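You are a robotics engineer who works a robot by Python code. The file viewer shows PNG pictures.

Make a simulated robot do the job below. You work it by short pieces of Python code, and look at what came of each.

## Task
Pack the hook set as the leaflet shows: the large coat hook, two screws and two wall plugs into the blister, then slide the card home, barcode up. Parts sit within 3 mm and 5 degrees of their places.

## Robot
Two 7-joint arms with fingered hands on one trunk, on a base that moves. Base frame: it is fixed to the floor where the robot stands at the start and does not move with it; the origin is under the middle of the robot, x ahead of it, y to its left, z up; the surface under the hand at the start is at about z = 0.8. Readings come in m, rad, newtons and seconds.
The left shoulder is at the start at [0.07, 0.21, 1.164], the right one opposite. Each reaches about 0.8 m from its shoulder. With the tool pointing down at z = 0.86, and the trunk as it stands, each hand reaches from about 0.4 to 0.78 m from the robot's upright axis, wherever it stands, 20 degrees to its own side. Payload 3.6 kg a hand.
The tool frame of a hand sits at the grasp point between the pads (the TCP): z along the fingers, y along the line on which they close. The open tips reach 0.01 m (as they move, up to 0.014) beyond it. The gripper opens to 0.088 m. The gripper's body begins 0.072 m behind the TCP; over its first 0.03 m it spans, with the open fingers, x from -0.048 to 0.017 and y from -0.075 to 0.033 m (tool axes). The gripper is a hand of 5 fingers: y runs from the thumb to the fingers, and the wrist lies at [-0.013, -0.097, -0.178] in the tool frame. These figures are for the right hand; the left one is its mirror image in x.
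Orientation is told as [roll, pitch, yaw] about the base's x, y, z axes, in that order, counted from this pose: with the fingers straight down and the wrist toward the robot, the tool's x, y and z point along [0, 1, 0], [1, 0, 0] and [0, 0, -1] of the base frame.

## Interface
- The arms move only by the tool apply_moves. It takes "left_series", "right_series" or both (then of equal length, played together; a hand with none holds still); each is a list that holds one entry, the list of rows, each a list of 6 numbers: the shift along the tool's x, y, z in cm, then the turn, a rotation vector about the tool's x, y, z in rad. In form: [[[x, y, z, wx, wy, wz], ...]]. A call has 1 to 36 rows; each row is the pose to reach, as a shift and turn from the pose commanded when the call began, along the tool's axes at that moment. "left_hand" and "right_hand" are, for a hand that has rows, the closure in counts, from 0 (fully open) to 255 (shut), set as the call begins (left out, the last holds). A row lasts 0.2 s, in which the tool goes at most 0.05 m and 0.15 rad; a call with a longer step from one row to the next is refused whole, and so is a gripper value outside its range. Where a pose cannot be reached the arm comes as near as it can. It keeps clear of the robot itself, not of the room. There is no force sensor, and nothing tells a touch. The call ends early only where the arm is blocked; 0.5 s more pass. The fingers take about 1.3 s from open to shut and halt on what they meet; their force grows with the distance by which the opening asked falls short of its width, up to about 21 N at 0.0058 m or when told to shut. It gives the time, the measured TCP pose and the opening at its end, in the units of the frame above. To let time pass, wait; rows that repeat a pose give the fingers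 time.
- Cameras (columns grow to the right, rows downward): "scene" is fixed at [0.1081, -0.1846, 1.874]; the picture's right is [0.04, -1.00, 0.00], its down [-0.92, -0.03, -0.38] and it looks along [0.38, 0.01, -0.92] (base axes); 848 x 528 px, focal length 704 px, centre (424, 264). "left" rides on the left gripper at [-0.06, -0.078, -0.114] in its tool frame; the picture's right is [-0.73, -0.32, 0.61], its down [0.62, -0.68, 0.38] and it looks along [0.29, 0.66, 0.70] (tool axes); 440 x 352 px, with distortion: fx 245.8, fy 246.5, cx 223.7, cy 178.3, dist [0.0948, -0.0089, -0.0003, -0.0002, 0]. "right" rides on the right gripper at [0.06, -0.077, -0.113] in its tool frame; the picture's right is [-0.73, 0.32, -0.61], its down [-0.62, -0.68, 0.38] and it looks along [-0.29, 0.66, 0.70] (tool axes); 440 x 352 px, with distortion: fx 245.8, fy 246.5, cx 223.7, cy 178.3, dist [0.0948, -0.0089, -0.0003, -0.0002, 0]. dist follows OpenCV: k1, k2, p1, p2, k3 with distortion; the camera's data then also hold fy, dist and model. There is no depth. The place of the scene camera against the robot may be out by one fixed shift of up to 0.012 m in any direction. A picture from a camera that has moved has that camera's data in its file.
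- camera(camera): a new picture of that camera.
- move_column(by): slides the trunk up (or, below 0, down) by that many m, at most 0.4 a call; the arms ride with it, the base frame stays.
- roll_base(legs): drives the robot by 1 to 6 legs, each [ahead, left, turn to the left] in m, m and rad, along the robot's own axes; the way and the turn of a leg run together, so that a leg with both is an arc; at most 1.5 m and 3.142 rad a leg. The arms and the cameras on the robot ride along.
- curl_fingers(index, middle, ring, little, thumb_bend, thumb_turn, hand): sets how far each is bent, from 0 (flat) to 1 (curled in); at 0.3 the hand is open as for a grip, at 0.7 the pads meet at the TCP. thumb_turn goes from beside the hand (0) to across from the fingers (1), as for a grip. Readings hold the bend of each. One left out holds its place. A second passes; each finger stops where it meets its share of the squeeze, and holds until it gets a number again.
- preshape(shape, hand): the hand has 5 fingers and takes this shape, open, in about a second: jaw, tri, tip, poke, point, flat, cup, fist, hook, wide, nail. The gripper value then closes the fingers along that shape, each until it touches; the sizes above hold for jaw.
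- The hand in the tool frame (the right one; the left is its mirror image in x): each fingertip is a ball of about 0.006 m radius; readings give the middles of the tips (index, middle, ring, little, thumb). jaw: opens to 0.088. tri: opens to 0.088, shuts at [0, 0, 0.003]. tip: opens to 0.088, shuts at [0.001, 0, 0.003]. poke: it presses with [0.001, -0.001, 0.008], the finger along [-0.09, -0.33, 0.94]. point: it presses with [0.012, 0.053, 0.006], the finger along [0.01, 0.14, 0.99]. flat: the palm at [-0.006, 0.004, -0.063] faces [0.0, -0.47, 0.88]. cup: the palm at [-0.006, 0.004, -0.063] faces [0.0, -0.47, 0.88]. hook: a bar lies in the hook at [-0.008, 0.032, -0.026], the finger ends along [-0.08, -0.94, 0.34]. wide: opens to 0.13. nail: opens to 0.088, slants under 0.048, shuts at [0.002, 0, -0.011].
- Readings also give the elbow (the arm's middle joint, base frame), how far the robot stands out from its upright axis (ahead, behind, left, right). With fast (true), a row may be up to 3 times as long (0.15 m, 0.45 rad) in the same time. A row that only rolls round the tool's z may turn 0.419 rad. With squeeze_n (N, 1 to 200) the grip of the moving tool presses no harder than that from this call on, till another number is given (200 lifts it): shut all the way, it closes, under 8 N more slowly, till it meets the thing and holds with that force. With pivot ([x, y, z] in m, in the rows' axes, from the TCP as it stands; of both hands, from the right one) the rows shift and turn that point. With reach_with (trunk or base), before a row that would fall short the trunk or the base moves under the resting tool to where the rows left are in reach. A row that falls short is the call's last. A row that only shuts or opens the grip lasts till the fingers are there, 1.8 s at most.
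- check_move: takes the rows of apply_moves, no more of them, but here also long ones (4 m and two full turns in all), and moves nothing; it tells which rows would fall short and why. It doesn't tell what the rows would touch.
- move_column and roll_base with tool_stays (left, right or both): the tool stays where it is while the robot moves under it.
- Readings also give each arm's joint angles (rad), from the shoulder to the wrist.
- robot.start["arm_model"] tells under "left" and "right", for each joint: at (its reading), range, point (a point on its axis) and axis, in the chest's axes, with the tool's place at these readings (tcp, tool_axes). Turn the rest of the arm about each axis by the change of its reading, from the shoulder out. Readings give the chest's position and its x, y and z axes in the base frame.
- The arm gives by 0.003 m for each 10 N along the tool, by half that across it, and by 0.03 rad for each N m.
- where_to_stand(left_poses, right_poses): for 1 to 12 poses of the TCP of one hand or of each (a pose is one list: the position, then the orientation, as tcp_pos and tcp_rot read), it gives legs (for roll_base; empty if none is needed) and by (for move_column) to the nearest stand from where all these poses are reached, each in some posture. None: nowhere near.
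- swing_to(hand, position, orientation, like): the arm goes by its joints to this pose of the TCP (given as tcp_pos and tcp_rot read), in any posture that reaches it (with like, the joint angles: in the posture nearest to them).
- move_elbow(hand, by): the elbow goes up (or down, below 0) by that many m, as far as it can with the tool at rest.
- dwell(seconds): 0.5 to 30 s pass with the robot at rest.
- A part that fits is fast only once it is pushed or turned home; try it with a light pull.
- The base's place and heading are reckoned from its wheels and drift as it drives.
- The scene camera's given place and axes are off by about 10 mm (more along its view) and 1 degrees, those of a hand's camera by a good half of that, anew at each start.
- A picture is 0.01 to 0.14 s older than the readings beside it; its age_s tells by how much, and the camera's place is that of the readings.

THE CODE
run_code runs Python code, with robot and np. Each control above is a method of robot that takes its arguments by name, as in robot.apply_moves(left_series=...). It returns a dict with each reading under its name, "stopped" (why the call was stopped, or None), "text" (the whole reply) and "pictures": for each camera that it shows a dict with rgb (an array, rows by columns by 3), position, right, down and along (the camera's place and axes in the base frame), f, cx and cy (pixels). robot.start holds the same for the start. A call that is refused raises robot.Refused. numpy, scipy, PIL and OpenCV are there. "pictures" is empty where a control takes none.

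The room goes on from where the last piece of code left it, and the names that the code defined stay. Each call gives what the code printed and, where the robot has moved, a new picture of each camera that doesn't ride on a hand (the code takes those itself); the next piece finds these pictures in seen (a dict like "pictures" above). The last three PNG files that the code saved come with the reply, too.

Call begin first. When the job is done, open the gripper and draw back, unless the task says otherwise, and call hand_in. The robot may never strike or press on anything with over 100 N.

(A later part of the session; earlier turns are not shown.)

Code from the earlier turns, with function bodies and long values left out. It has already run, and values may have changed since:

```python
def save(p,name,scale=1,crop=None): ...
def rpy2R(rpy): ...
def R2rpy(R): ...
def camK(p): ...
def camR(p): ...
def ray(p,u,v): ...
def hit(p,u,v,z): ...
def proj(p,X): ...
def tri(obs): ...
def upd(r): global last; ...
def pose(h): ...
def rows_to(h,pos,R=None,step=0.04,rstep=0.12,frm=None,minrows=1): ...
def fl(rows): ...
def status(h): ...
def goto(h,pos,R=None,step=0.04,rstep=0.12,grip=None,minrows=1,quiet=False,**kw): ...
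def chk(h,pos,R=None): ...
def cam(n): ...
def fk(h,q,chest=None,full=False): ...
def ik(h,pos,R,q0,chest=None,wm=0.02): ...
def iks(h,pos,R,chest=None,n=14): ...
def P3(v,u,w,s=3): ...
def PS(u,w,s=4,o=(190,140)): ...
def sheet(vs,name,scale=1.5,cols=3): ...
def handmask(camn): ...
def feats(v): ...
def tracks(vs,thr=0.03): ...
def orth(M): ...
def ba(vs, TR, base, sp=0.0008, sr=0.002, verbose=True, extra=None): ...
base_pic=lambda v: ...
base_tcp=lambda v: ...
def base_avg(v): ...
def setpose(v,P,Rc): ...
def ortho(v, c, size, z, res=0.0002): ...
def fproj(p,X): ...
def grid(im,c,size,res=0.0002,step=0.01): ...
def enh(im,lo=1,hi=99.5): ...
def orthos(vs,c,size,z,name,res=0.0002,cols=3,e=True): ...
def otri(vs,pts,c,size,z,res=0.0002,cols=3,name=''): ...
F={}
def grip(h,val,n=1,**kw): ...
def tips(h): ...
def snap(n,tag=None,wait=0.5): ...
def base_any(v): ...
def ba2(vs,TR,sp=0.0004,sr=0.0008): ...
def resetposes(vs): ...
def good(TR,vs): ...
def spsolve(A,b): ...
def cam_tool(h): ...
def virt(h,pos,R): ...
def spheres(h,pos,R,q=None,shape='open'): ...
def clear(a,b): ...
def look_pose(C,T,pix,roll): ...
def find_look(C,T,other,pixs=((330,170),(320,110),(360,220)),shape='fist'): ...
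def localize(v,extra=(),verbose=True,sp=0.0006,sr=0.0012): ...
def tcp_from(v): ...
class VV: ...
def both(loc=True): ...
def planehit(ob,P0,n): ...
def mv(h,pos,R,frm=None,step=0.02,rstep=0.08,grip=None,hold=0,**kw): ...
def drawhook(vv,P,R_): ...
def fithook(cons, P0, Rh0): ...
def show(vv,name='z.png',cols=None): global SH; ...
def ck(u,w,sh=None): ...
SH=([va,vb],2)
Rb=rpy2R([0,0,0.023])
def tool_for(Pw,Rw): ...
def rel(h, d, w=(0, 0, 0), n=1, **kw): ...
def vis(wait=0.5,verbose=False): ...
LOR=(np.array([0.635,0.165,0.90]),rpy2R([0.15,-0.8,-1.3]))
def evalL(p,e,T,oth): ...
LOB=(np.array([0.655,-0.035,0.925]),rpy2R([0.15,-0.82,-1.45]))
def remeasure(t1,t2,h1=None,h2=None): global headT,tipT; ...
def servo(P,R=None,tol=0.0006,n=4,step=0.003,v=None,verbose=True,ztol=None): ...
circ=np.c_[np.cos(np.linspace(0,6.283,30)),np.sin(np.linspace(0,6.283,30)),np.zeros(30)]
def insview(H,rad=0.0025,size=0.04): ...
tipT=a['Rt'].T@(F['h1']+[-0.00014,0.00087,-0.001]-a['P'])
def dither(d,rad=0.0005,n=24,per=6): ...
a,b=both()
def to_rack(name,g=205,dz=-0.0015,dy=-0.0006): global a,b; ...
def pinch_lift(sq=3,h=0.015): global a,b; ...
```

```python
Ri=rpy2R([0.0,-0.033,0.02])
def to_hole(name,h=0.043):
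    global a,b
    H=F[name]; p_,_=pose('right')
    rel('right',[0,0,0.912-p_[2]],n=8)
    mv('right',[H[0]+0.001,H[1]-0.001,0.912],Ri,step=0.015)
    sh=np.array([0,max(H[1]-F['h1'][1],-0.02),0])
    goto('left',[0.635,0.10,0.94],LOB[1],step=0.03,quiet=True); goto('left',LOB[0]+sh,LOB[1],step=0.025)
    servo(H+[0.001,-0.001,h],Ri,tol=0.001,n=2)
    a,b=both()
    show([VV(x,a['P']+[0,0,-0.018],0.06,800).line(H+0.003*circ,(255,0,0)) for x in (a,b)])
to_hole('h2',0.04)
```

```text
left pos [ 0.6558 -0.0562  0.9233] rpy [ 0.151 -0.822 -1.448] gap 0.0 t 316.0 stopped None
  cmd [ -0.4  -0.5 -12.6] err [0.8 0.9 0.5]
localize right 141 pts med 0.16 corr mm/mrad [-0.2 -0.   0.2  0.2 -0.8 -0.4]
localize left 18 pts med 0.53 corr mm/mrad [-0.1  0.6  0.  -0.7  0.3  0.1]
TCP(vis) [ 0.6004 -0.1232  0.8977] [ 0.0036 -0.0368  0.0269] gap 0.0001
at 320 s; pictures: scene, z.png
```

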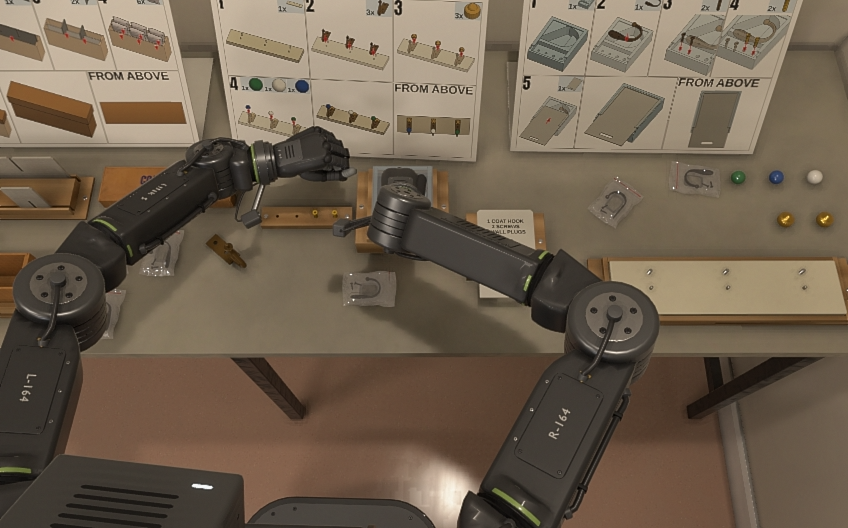

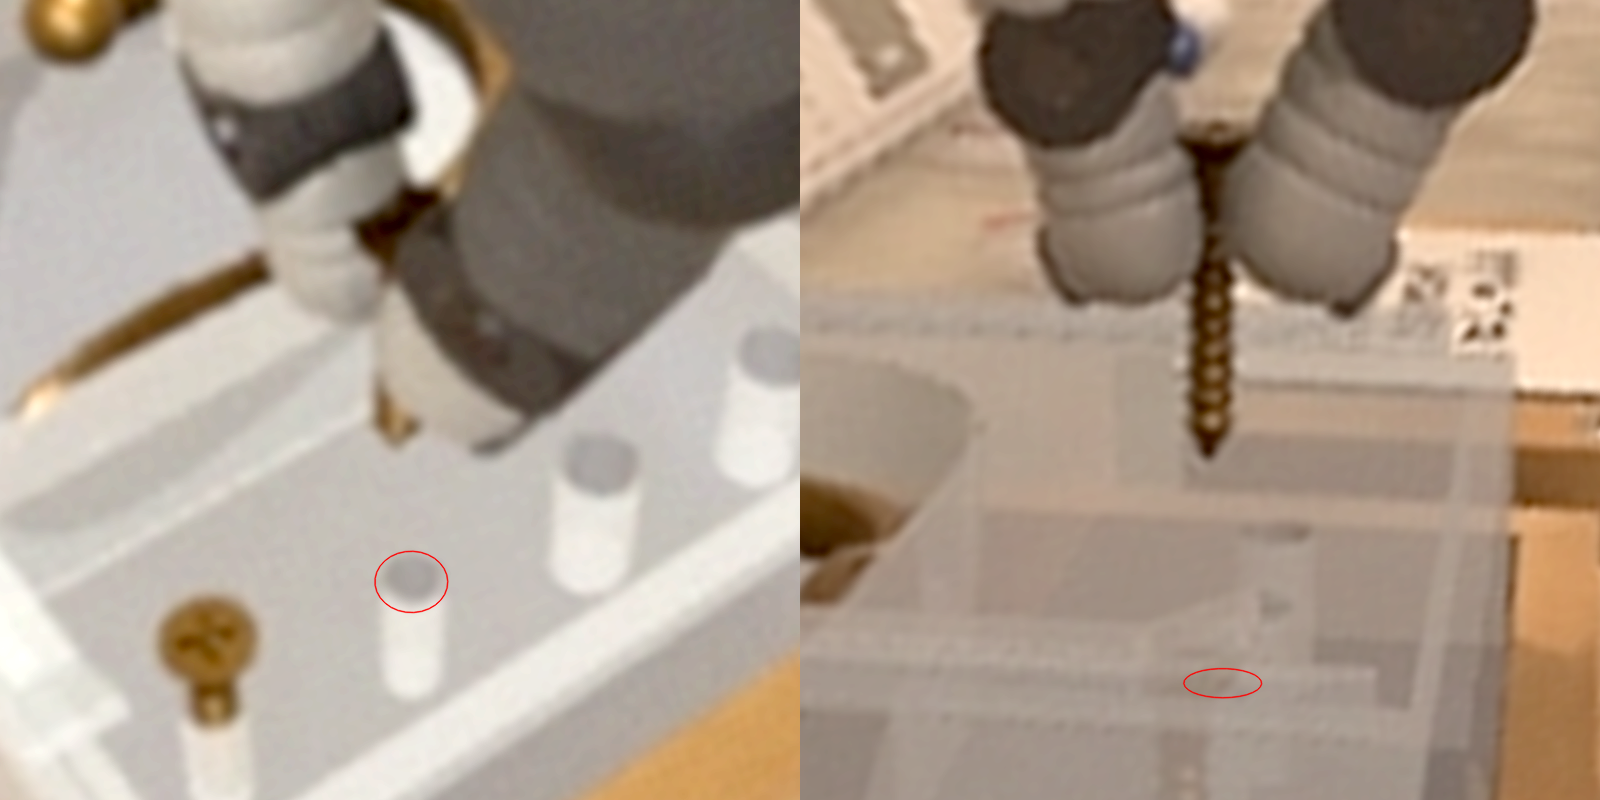

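```python
remeasure((396,445),(1208,459),(404,228),(1213,133))
H=hit(*ck(413,578),0.8567); print(H,F['h2'])
H=np.array([H[0],H[1],0.8567])
a=servo(H+[0,0,0.009]-a['Rt']@tipT,None,tol=0.001,n=1,v=a)
a=servo(H+[0,0,0.002]-a['Rt']@tipT,None,tol=0.0004,ztol=0.0008,n=5,v=a)
b=snap('left',wait=0); localize(b); insview(H)
```

```text
tip [ 0.5997 -0.1224  0.8754] [array([-0. ,  0.1]), array([-0.1,  0. ])] [ 0.7773 -1.5137 22.2744]
head [ 0.5994 -0.1229  0.9   ] [array([-0. ,  0.1]), array([-0.1,  0. ])] [ 0.3489 -0.8785 -2.3999] axis [-0.2584 -0.5241 24.6793]
[ 0.599  -0.1236  0.8567] [ 0.5986 -0.1231  0.8571]
  cmd [-0.4 -0.7 -9.2] err [-0.66 -0.69  1.53]
  cmd [ 0.4  0.4 -8. ] err [0.75 0.69 0.12]
  cmd [-0.4 -0.4 -0.1] err [-0.05 -0.06 -0.34]
localize left 15 pts med 0.49 corr mm/mrad [-0.1  0.6  0.  -0.8  0.3  0.1]
tip-hole mm [-0.0539 -0.0651  1.6589] tips [[ 0.6037 -0.1234  0.8766]
 [ 0.5909 -0.1247  0.8778]]
at 324 s; pictures: scene, z.png
```

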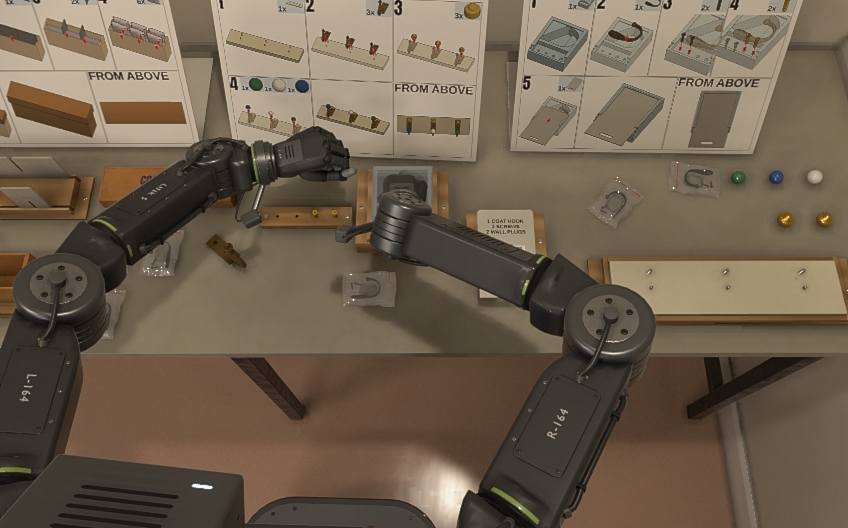

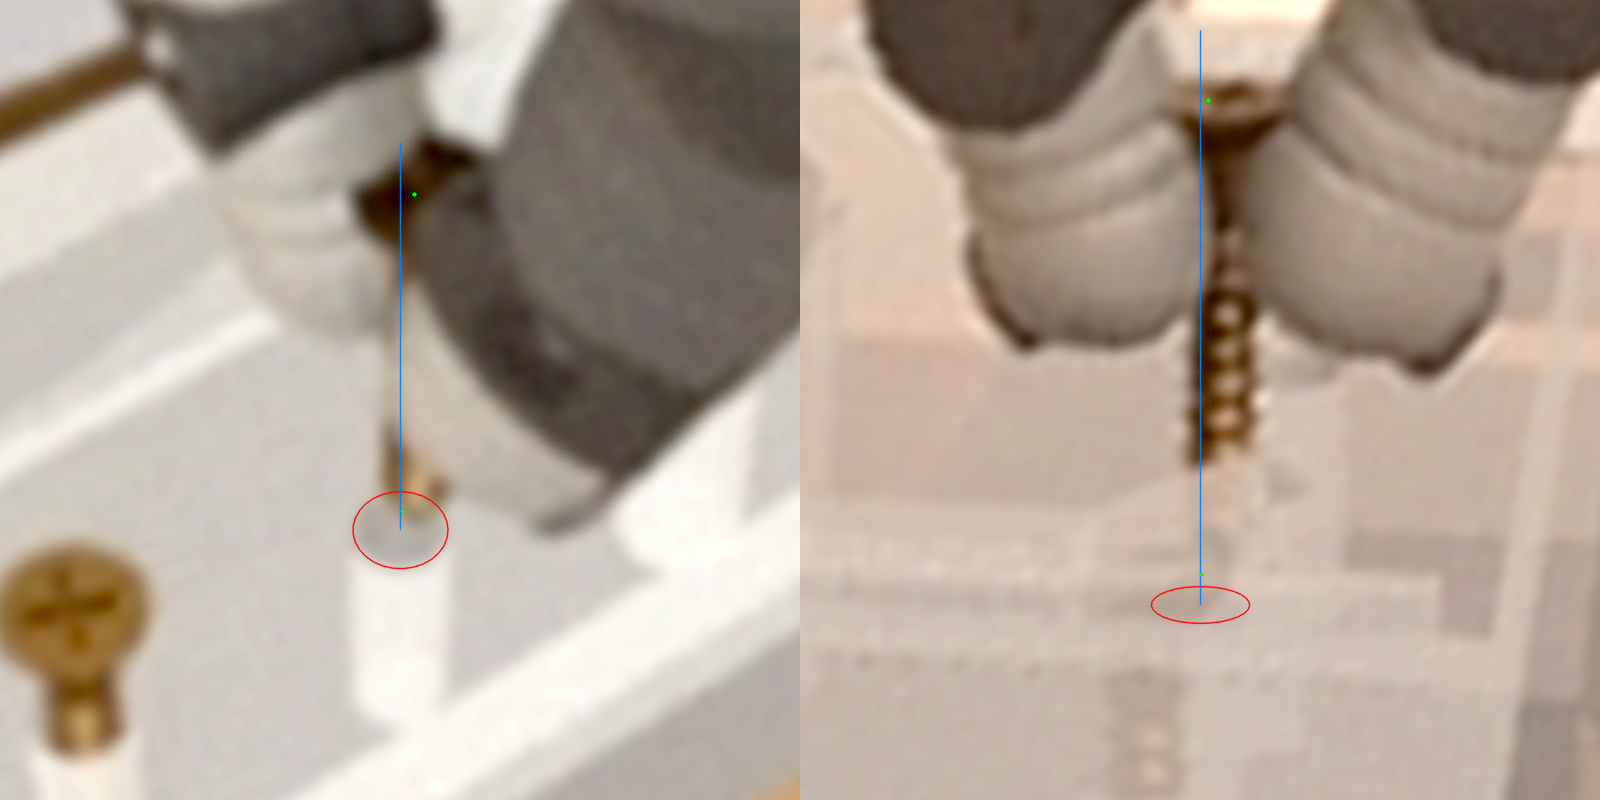

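```python
remeasure((415,520),(1218,578),(424,194),(1226,103))
a=servo(H+[0,0,0.0018]-a['Rt']@tipT,None,tol=0.00035,ztol=0.0008,n=4,v=a)
b=snap('left',wait=0); localize(b); insview(H)
```

```text
tip [ 0.5982 -0.124   0.8581] [array([-0.1,  0.1]), array([-0.1,  0. ])] [ 0.448  -2.297  22.5454]
head [ 0.5981 -0.1244  0.883 ] [array([-0.3,  0.4]), array([-0.5,  0. ])] [ 0.0848 -1.492  -2.4207] axis [-0.0892 -0.4668 24.9771]
  cmd [0.5 0.2 0.3] err [ 0.21 -0.03 -0.38]
localize left 14 pts med 0.52 corr mm/mrad [-0.2  0.6  0.  -1.   0.3  0.3]
tip-hole mm [ 0.208  -0.0358  1.4164] tips [[ 0.6048 -0.1231  0.8767]
 [ 0.5919 -0.1243  0.8779]]
at 325 s; pictures: scene, z.png
```

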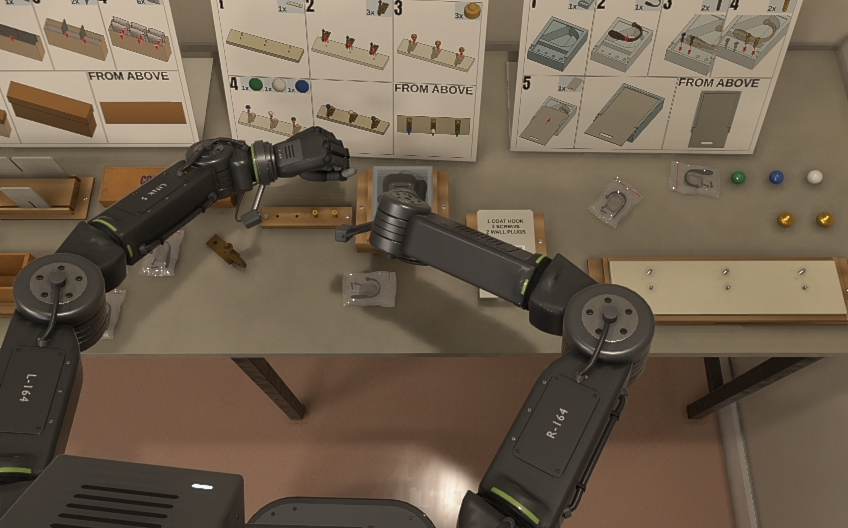

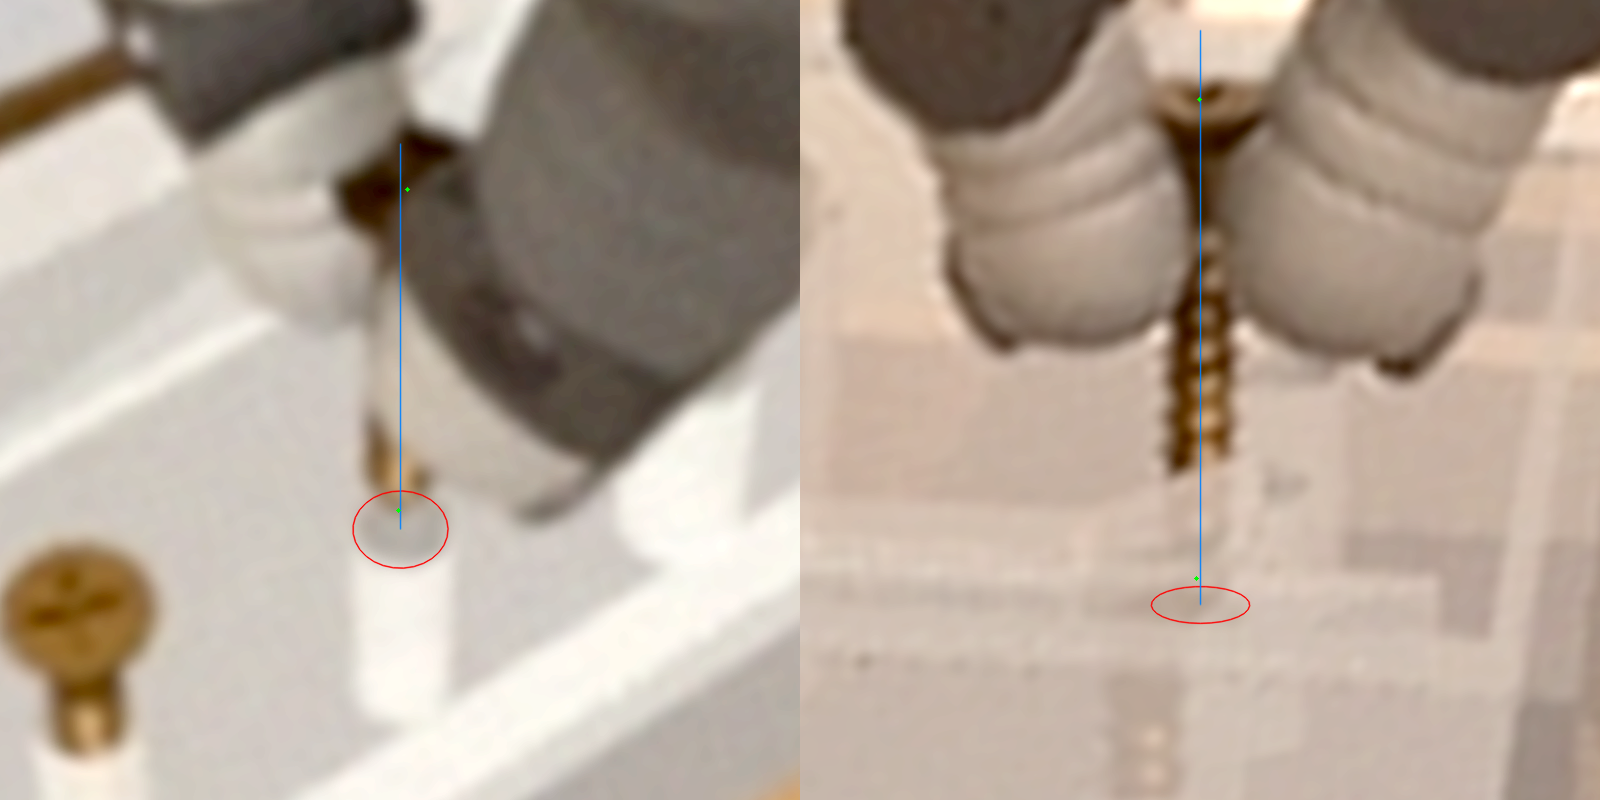

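```python
dither([-0.0002,-0.0002,-0.0045],rad=0.0004)
a,b=both(); insview(H)
```

```text
localize right 154 pts med 0.24 corr mm/mrad [-0.1  0.5 -0.3  0.7  0.  -0.7]
localize left 14 pts med 0.45 corr mm/mrad [-0.2  0.6 -0.  -1.1  0.4  0.3]
TCP(vis) [ 0.5994 -0.1249  0.8769] [ 0.0039 -0.0355  0.0271] gap 0.0001
tip-hole mm [-1.1842 -0.8649 -2.4334] tips [[ 0.6042 -0.1224  0.8733]
 [ 0.5913 -0.1238  0.8735]]
at 330 s; pictures: scene, z.png
```

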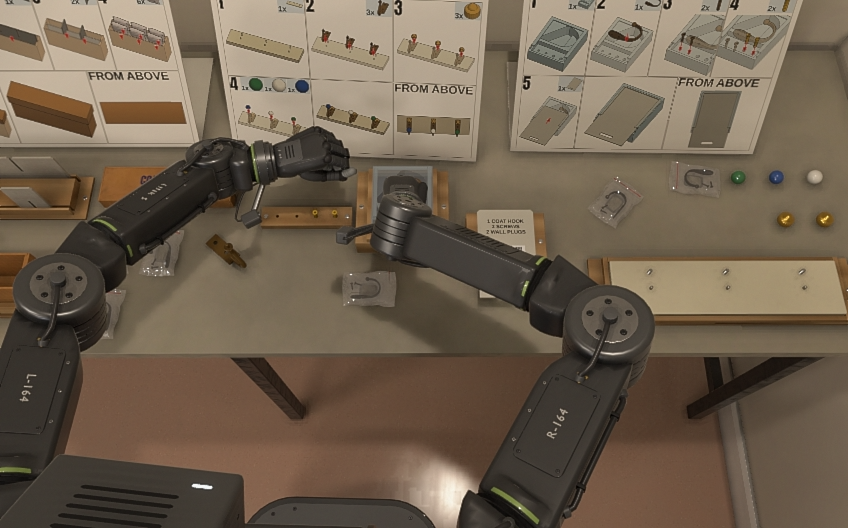

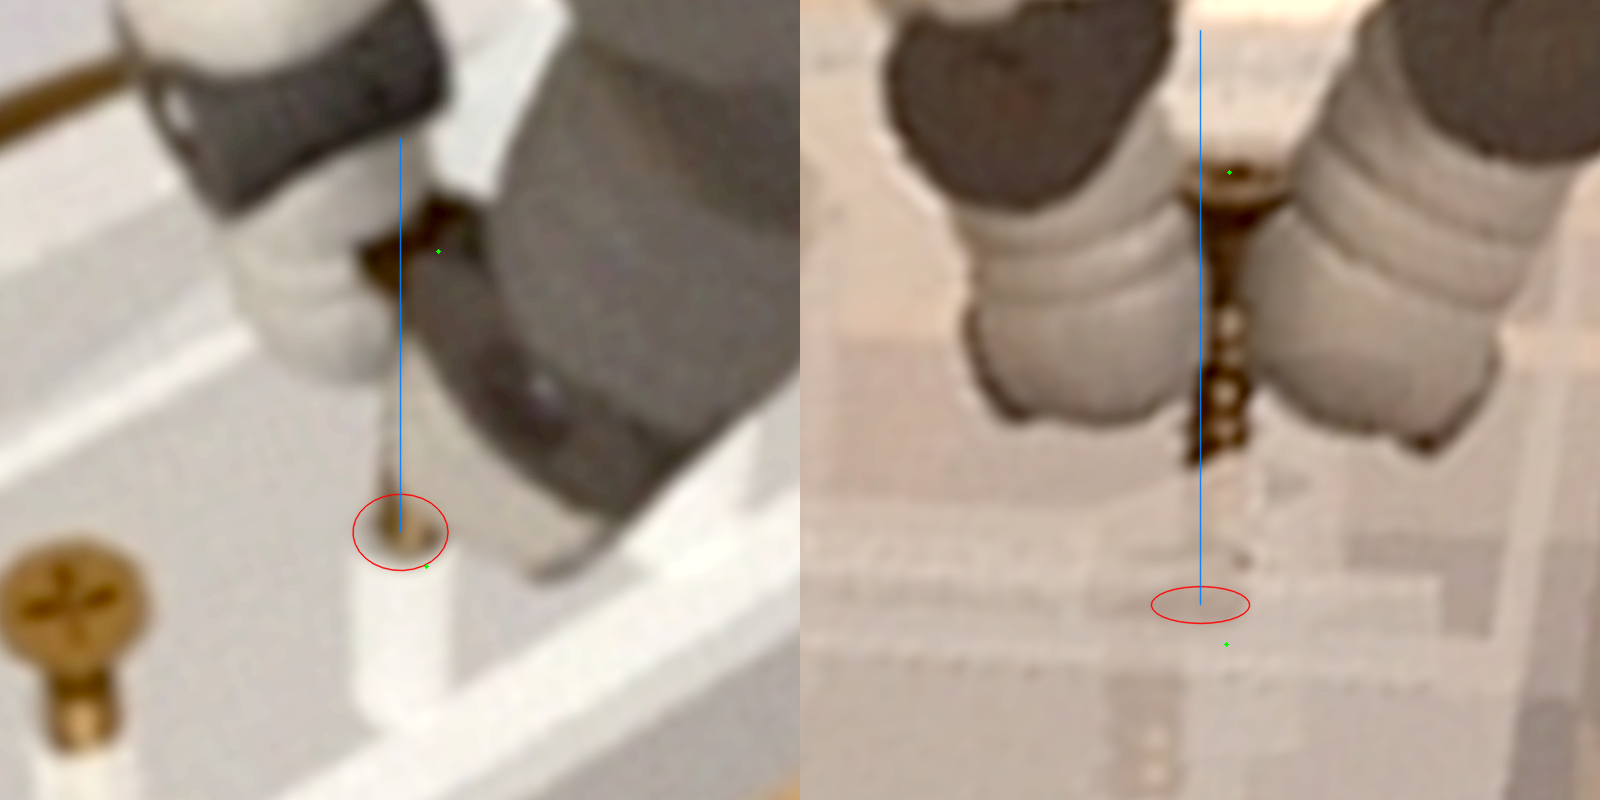

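```python
rel('right',[0.0008,0.0003,-0.0042],n=5)
a,b=both(); insview(H)
```

```text
localize right 144 pts med 0.19 corr mm/mrad [-0.2 -0.2  0.2  0.2 -0.4 -0.5]
localize left 10 pts med 0.45 corr mm/mrad [-0.1  0.7 -0.1 -0.8  0.3  0.2]
TCP(vis) [ 0.6006 -0.1244  0.8731] [ 0.0043 -0.0356  0.0275] gap 0.0001
tip-hole mm [ 0.0339 -0.3657 -6.1989] tips [[ 0.6054 -0.1219  0.8695]
 [ 0.5924 -0.1245  0.8702]]
at 332 s; pictures: scene, z.png
```

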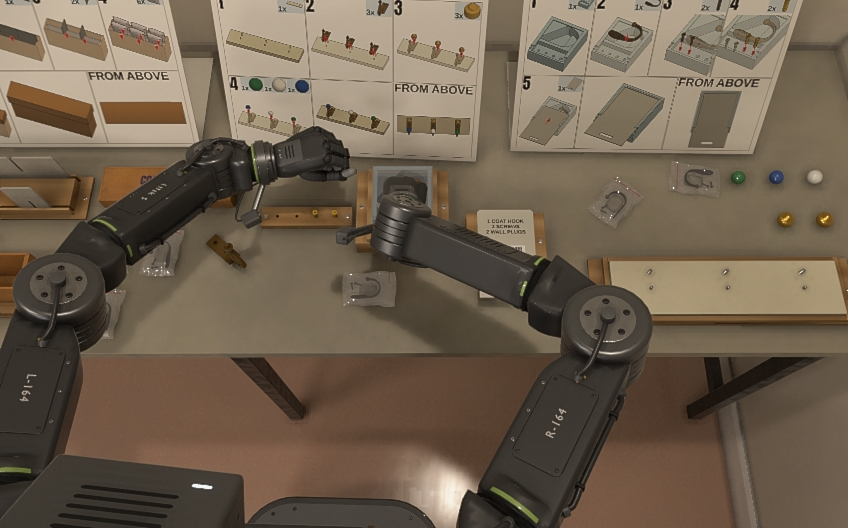

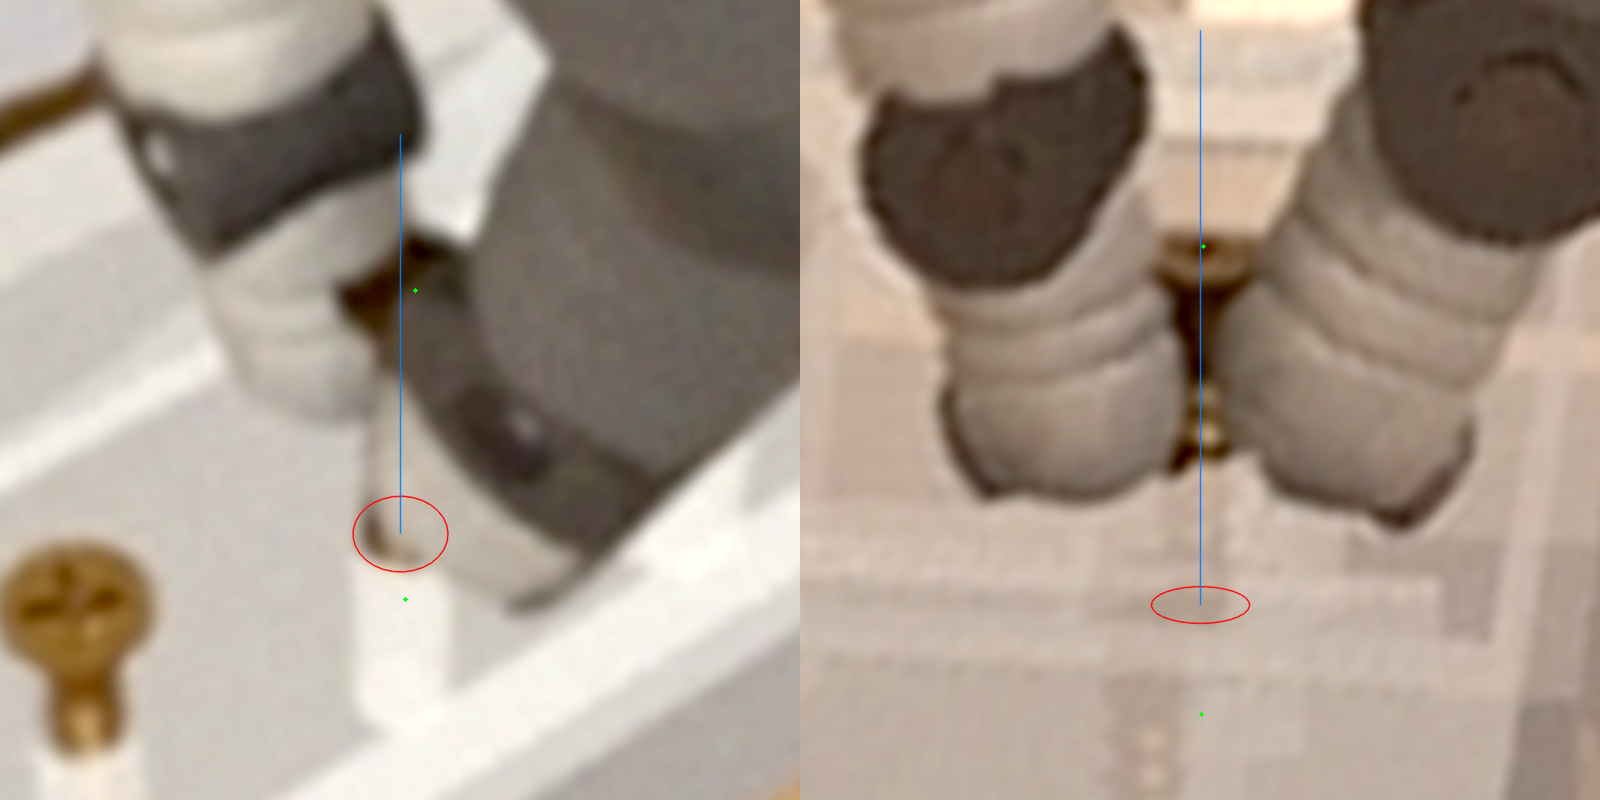

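```python
grip('right',222); tips('right')
a,b=both(); insview(H)
```

```text
right tip gap 0.0105 bend [0.67, 0.95, 0.96, 0.97, 0.65, 1.0] 
    [[1.3, 8.6, 3.7], [-6.9, -3.0, -41.3], [-20.8, -5.0, -48.5], [-29.7, -7.4, -52.2], [0.5, -11.0, 1.6]]
localize right 152 pts med 0.20 corr mm/mrad [-0.1 -0.1  0.1 -0.4 -0.3 -0.1]
localize left 13 pts med 0.61 corr mm/mrad [ 0.   0.5  0.1 -0.3  0.2  0.1]
TCP(vis) [ 0.6003 -0.1243  0.8732] [ 0.0042 -0.0353  0.0278] gap 0.0104
tip-hole mm [-0.2571 -0.2771 -6.113 ] tips [[ 0.6103 -0.1228  0.8706]
 [ 0.5893 -0.1241  0.8712]]
at 334 s; pictures: scene, z.png
```

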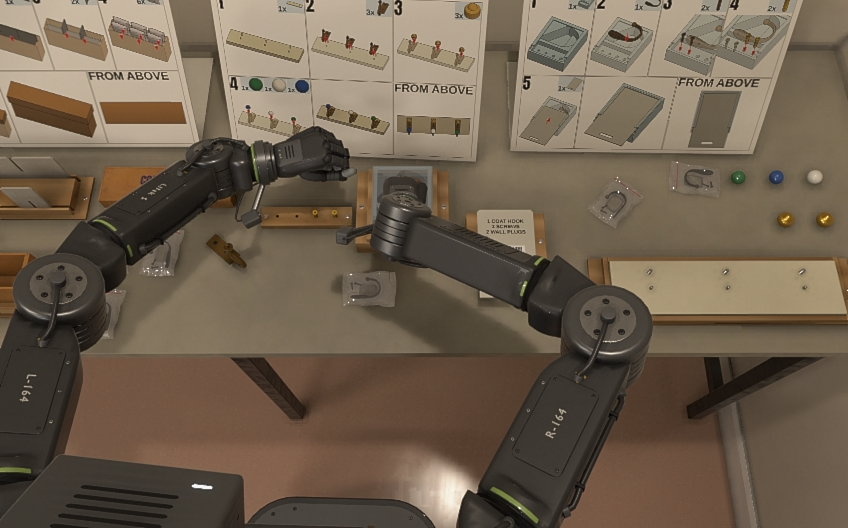

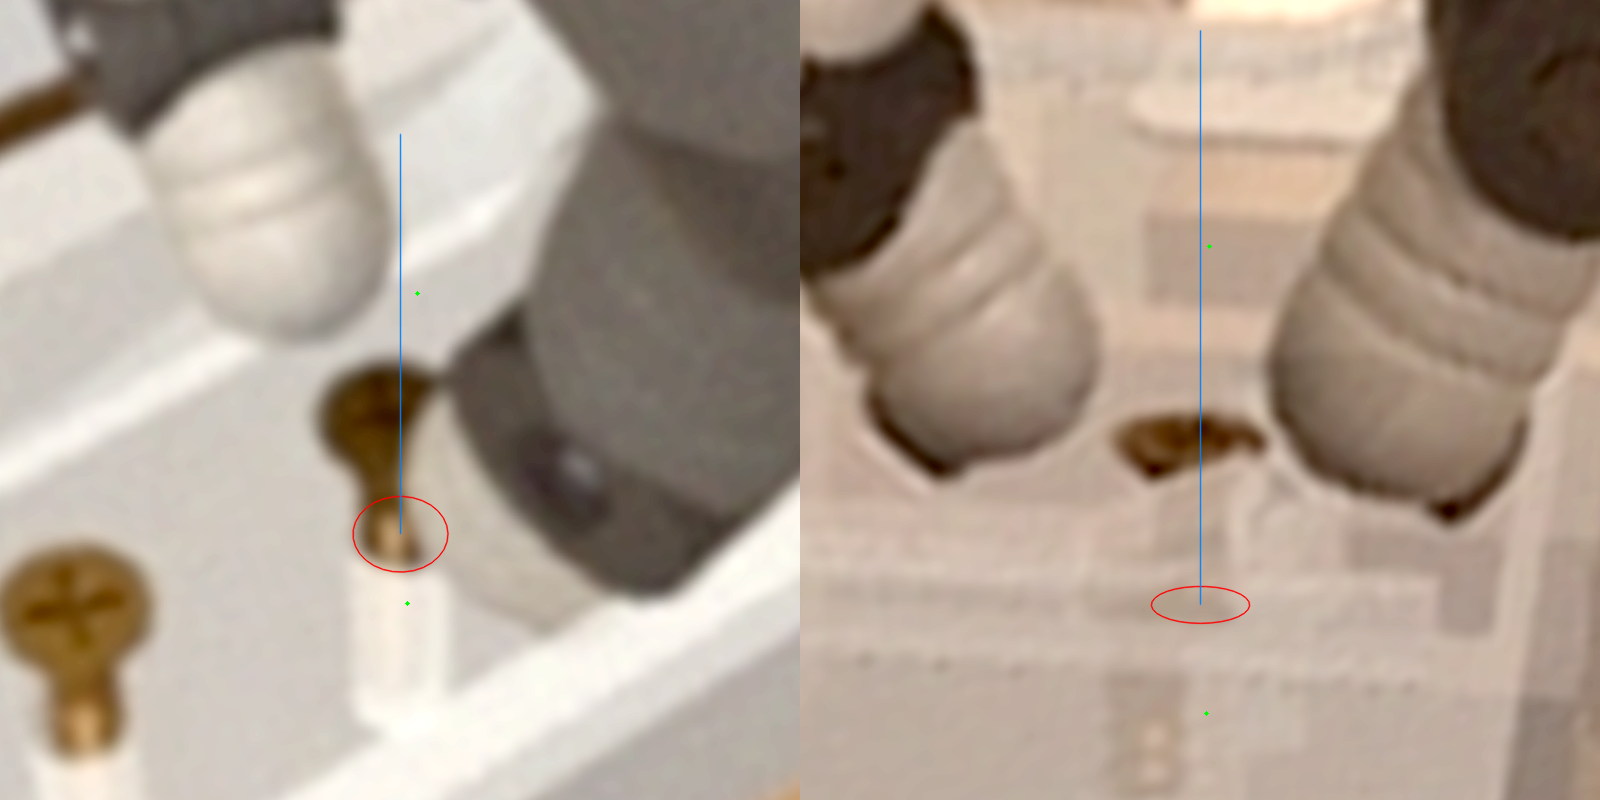

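```python
def lift_look(name='seat.png'):
    global a,b
    rel('right',[0,0,0.008],n=4); rel('right',[0,-0.008,0.03],n=4)
    a,b=both(); c=(F['h2']+F['h3'])/2
    l=[VV(x,c+[0,0,0.003],0.085,800) for x in (a,b)]
    for x in l:
        for k in ('h1','h2','h3','h4'): x.line([F[k],F[k]+[0,0,0.01]],(0,128,255))
    show(l,name)
lift_look()
to_rack('p1',g=198,dz=-0.001,dy=-0.0008)
```

```text
localize right 142 pts med 0.15 corr mm/mrad [-0.1 -0.2 -0.3  0.5 -0.4  0.2]
localize left 21 pts med 0.55 corr mm/mrad [-0.2  0.6  0.  -0.5  0.4 -0.1]
TCP(vis) [ 0.6011 -0.132   0.9106] [ 0.0037 -0.0364  0.0268] gap 0.0104
left pos [0.6317 0.1023 0.9067] rpy [ 0.146 -0.797 -1.293] gap 0.0 t 341.0 stopped None
  cmd [-1.8  1.4 -7.2] err [ 0.11 -0.57  0.55]
  cmd [-0.1  0.3 -8.1] err [-0.82  0.22  0.46]
  cmd [ 0.5 -0.1 -0.3] err [-0.88  0.18  0.53]
  cmd [ 0.5 -0.1 -0.3] err [-0.22 -0.3  -0.02]
localize right 24 pts med 0.41 corr mm/mrad [-0.  -0.2  0.5  0.3 -0.5 -0.4]
localize left 29 pts med 0.39 corr mm/mrad [-0.3  0.  -0.3 -0.1  0.6 -0.1]
TCP(vis) [0.6248 0.0104 0.8266] [-0.0005 -0.0017  0.0231] gap 0.0178
right tip gap 0.0178 bend [0.61, 0.93, 0.95, 0.96, 0.62, 1.0] 
    [[0.7, 14.7, 4.1], [-6.8, -2.5, -40.4], [-21.1, -5.6, -46.6], [-30.1, -6.9, -52.1], [0.0, -16.6, 3.7]]
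at 353 s; pictures: scene, seat.png, z.png
```

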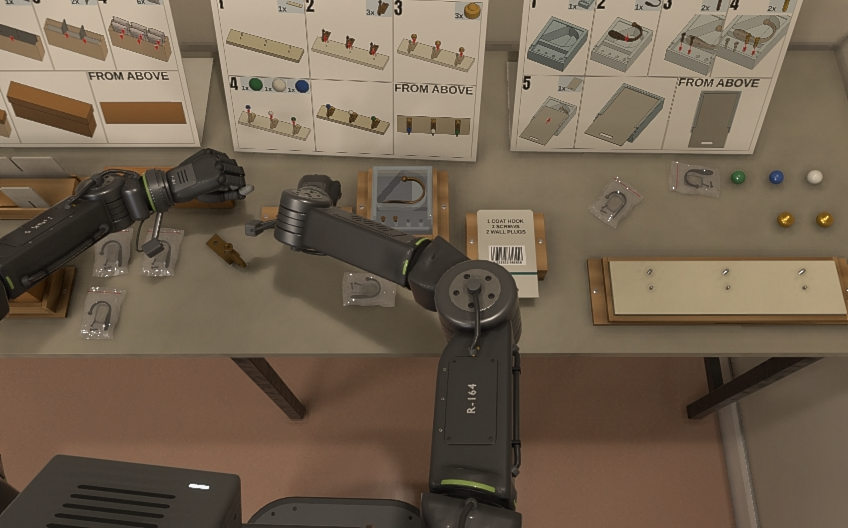

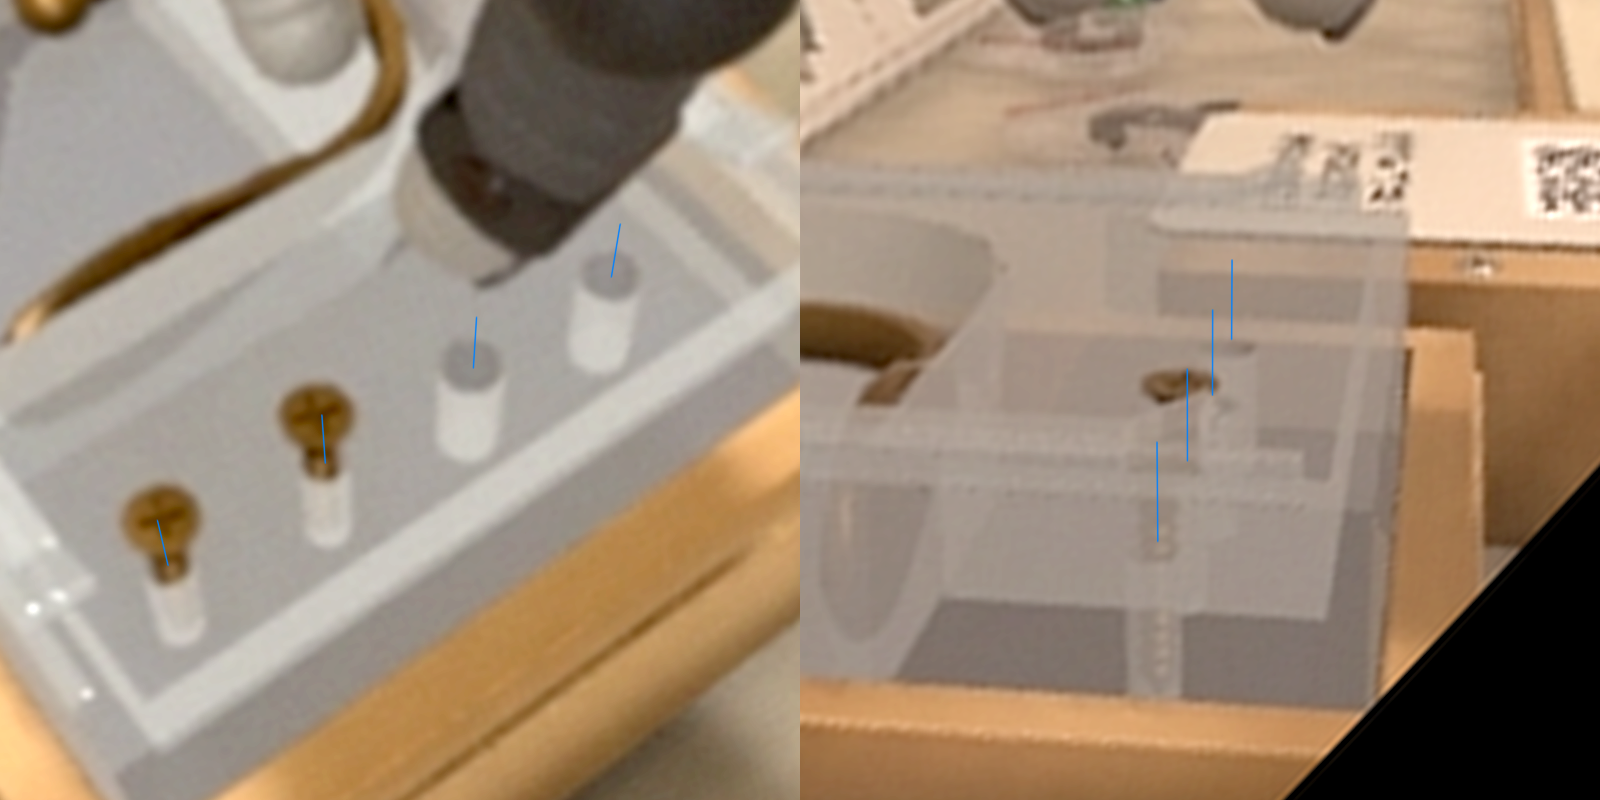

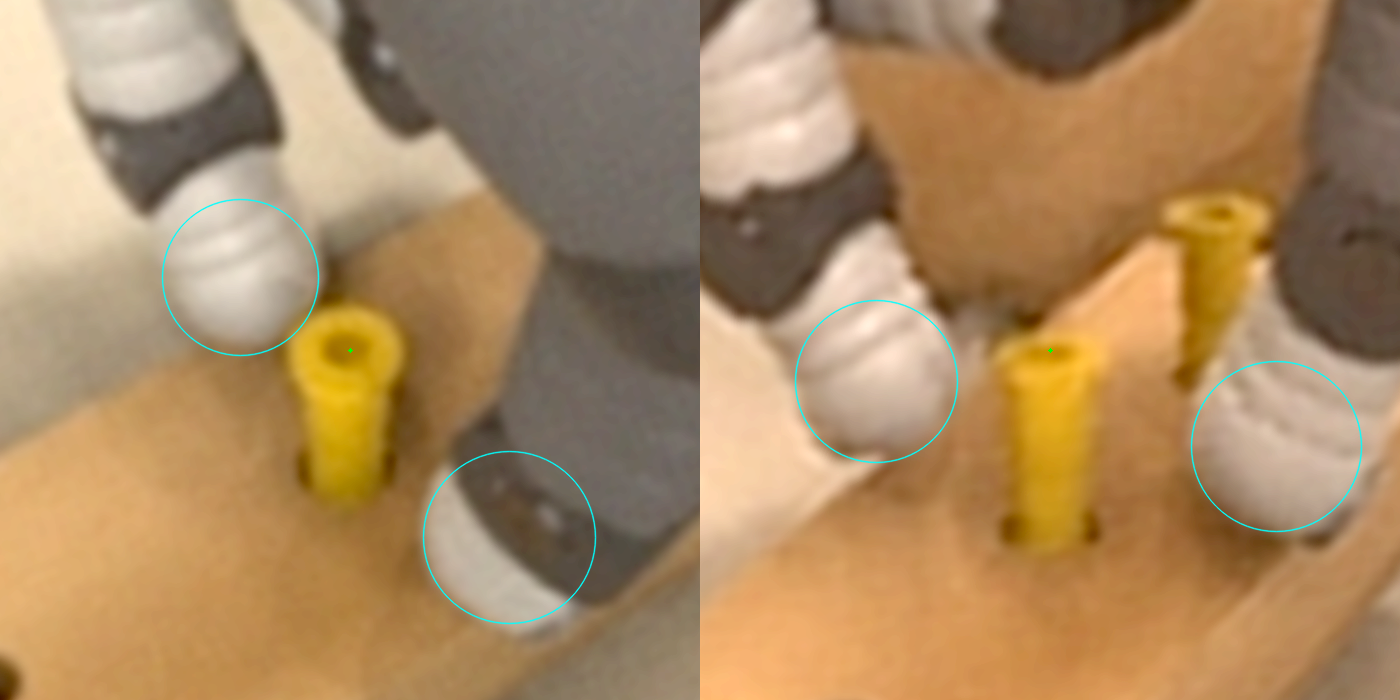

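```python
servo(F['p1']+[0.0007,-0.0008,-0.001],None,tol=0.0005,n=3,v=a)
pinch_lift()
```

```text
cmd [ 0.7  0.1 -0. ] err [0.02 0.2  0.44]
localize right 33 pts med 0.43 corr mm/mrad [ 0.2  0.9 -0.2 -0.3  0.1  1.2]
localize left 37 pts med 0.38 corr mm/mrad [-0.3  0.  -0.3 -0.2  0.5 -0.1]
TCP(vis) [0.626  0.0107 0.827 ] [ 0.0004 -0.0008  0.0253] gap 0.0004
right tip gap 0.0004 bend [0.67, 0.97, 0.98, 0.99, 0.68, 1.0] 
    [[1.3, 5.9, 4.1], [-7.2, -2.8, -44.5], [-21.4, -5.7, -50.5], [-29.5, -5.6, -54.6], [-0.4, -8.2, 1.7]]
localize right 55 pts med 0.33 corr mm/mrad [ 0.1 -0.3  0.2 -0.9 -0.3  0.2]
localize left 28 pts med 0.39 corr mm/mrad [-0.3  0.1 -0.3 -0.   0.5 -0.1]
TCP(vis) [0.6251 0.0104 0.8419] [-0.0002 -0.0009  0.0244] gap 0.0004
right tip gap 0.0004 bend [0.67, 0.97, 0.98, 0.99, 0.68, 1.0] 
    [[1.3, 5.9, 4.1], [-7.2, -2.8, -44.5], [-21.4, -5.7, -50.5], [-29.5, -5.6, -54.6], [-0.4, -8.2, 1.7]]
at 359 s; pictures: scene, z.png
```

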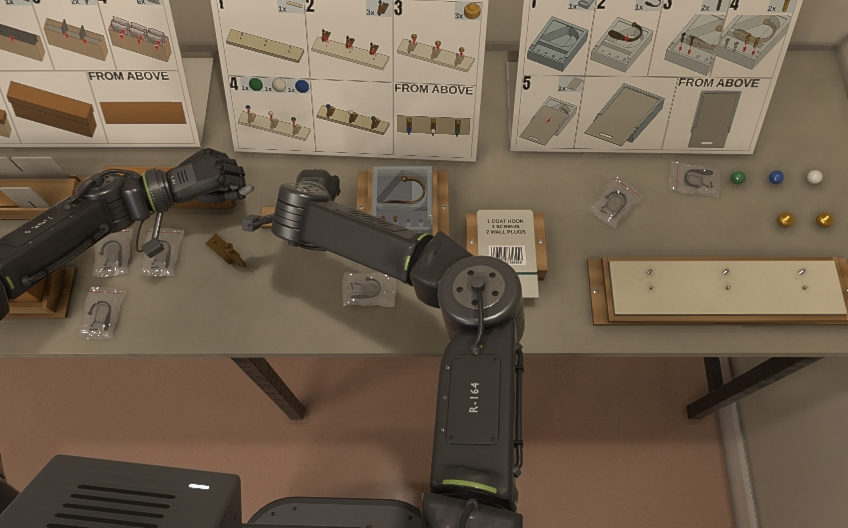

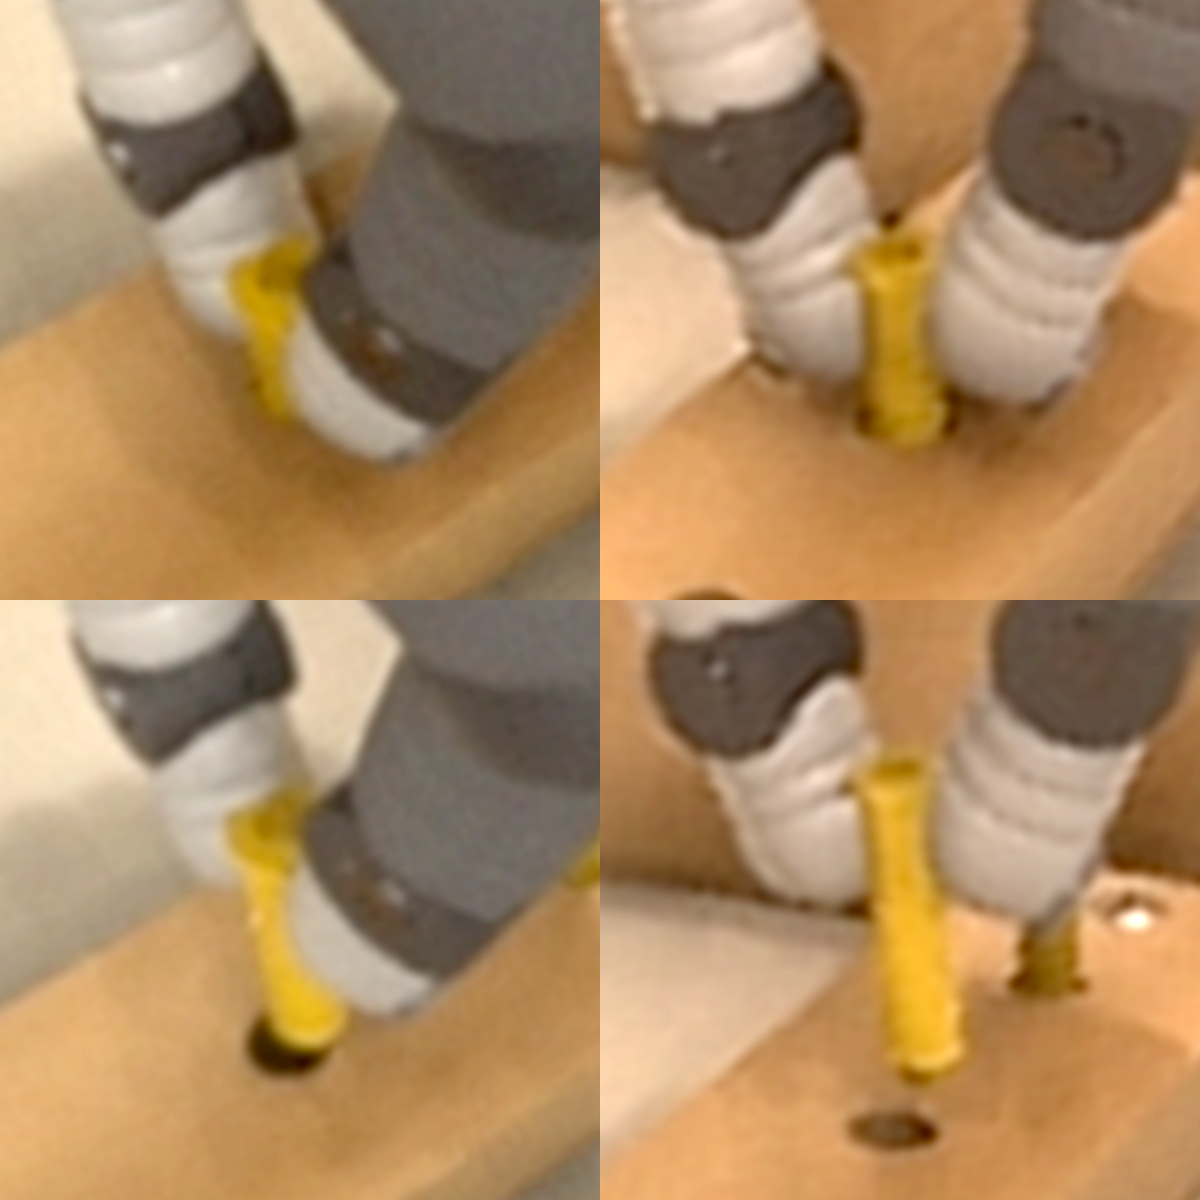

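```python
remeasure((312,1035),(927,1068),(275,828),(897,772))
l=SH[0][2:]
upd(robot.dwell(seconds=2.5)); a,b=both(); tips('right')
show(l+[VV(x,a['P']+[0,0,-0.01],0.045,600) for x in (a,b)],cols=2)
```

```text
tip [0.622  0.0117 0.8191] [array([ 0.1, -0.3]), array([ 0.3, -0.1])] [ 1.4443 -3.1567 22.7397]
head [0.6242 0.0131 0.8431] [array([-0.1,  0.2]), array([-0.2,  0. ])] [ 2.7895 -0.897  -1.2439] axis [ 2.2037  1.4041 23.9854]
localize right 51 pts med 0.34 corr mm/mrad [ 0.1 -0.3  0.3 -0.8 -0.4  0.3]
localize left 25 pts med 0.44 corr mm/mrad [-0.4  0.1 -0.3  0.3  0.5 -0.4]
TCP(vis) [0.625  0.0104 0.8419] [-0.0001 -0.001   0.0244] gap 0.0004
right tip gap 0.0004 bend [0.68, 0.97, 0.99, 1.0, 0.68, 1.0] 
    [[1.3, 5.9, 4.1], [-7.2, -2.8, -44.5], [-21.4, -5.7, -50.5], [-30.0, -6.1, -55.9], [1.0, -9.3, 2.7]]
at 362 s; pictures: scene, z.png
```

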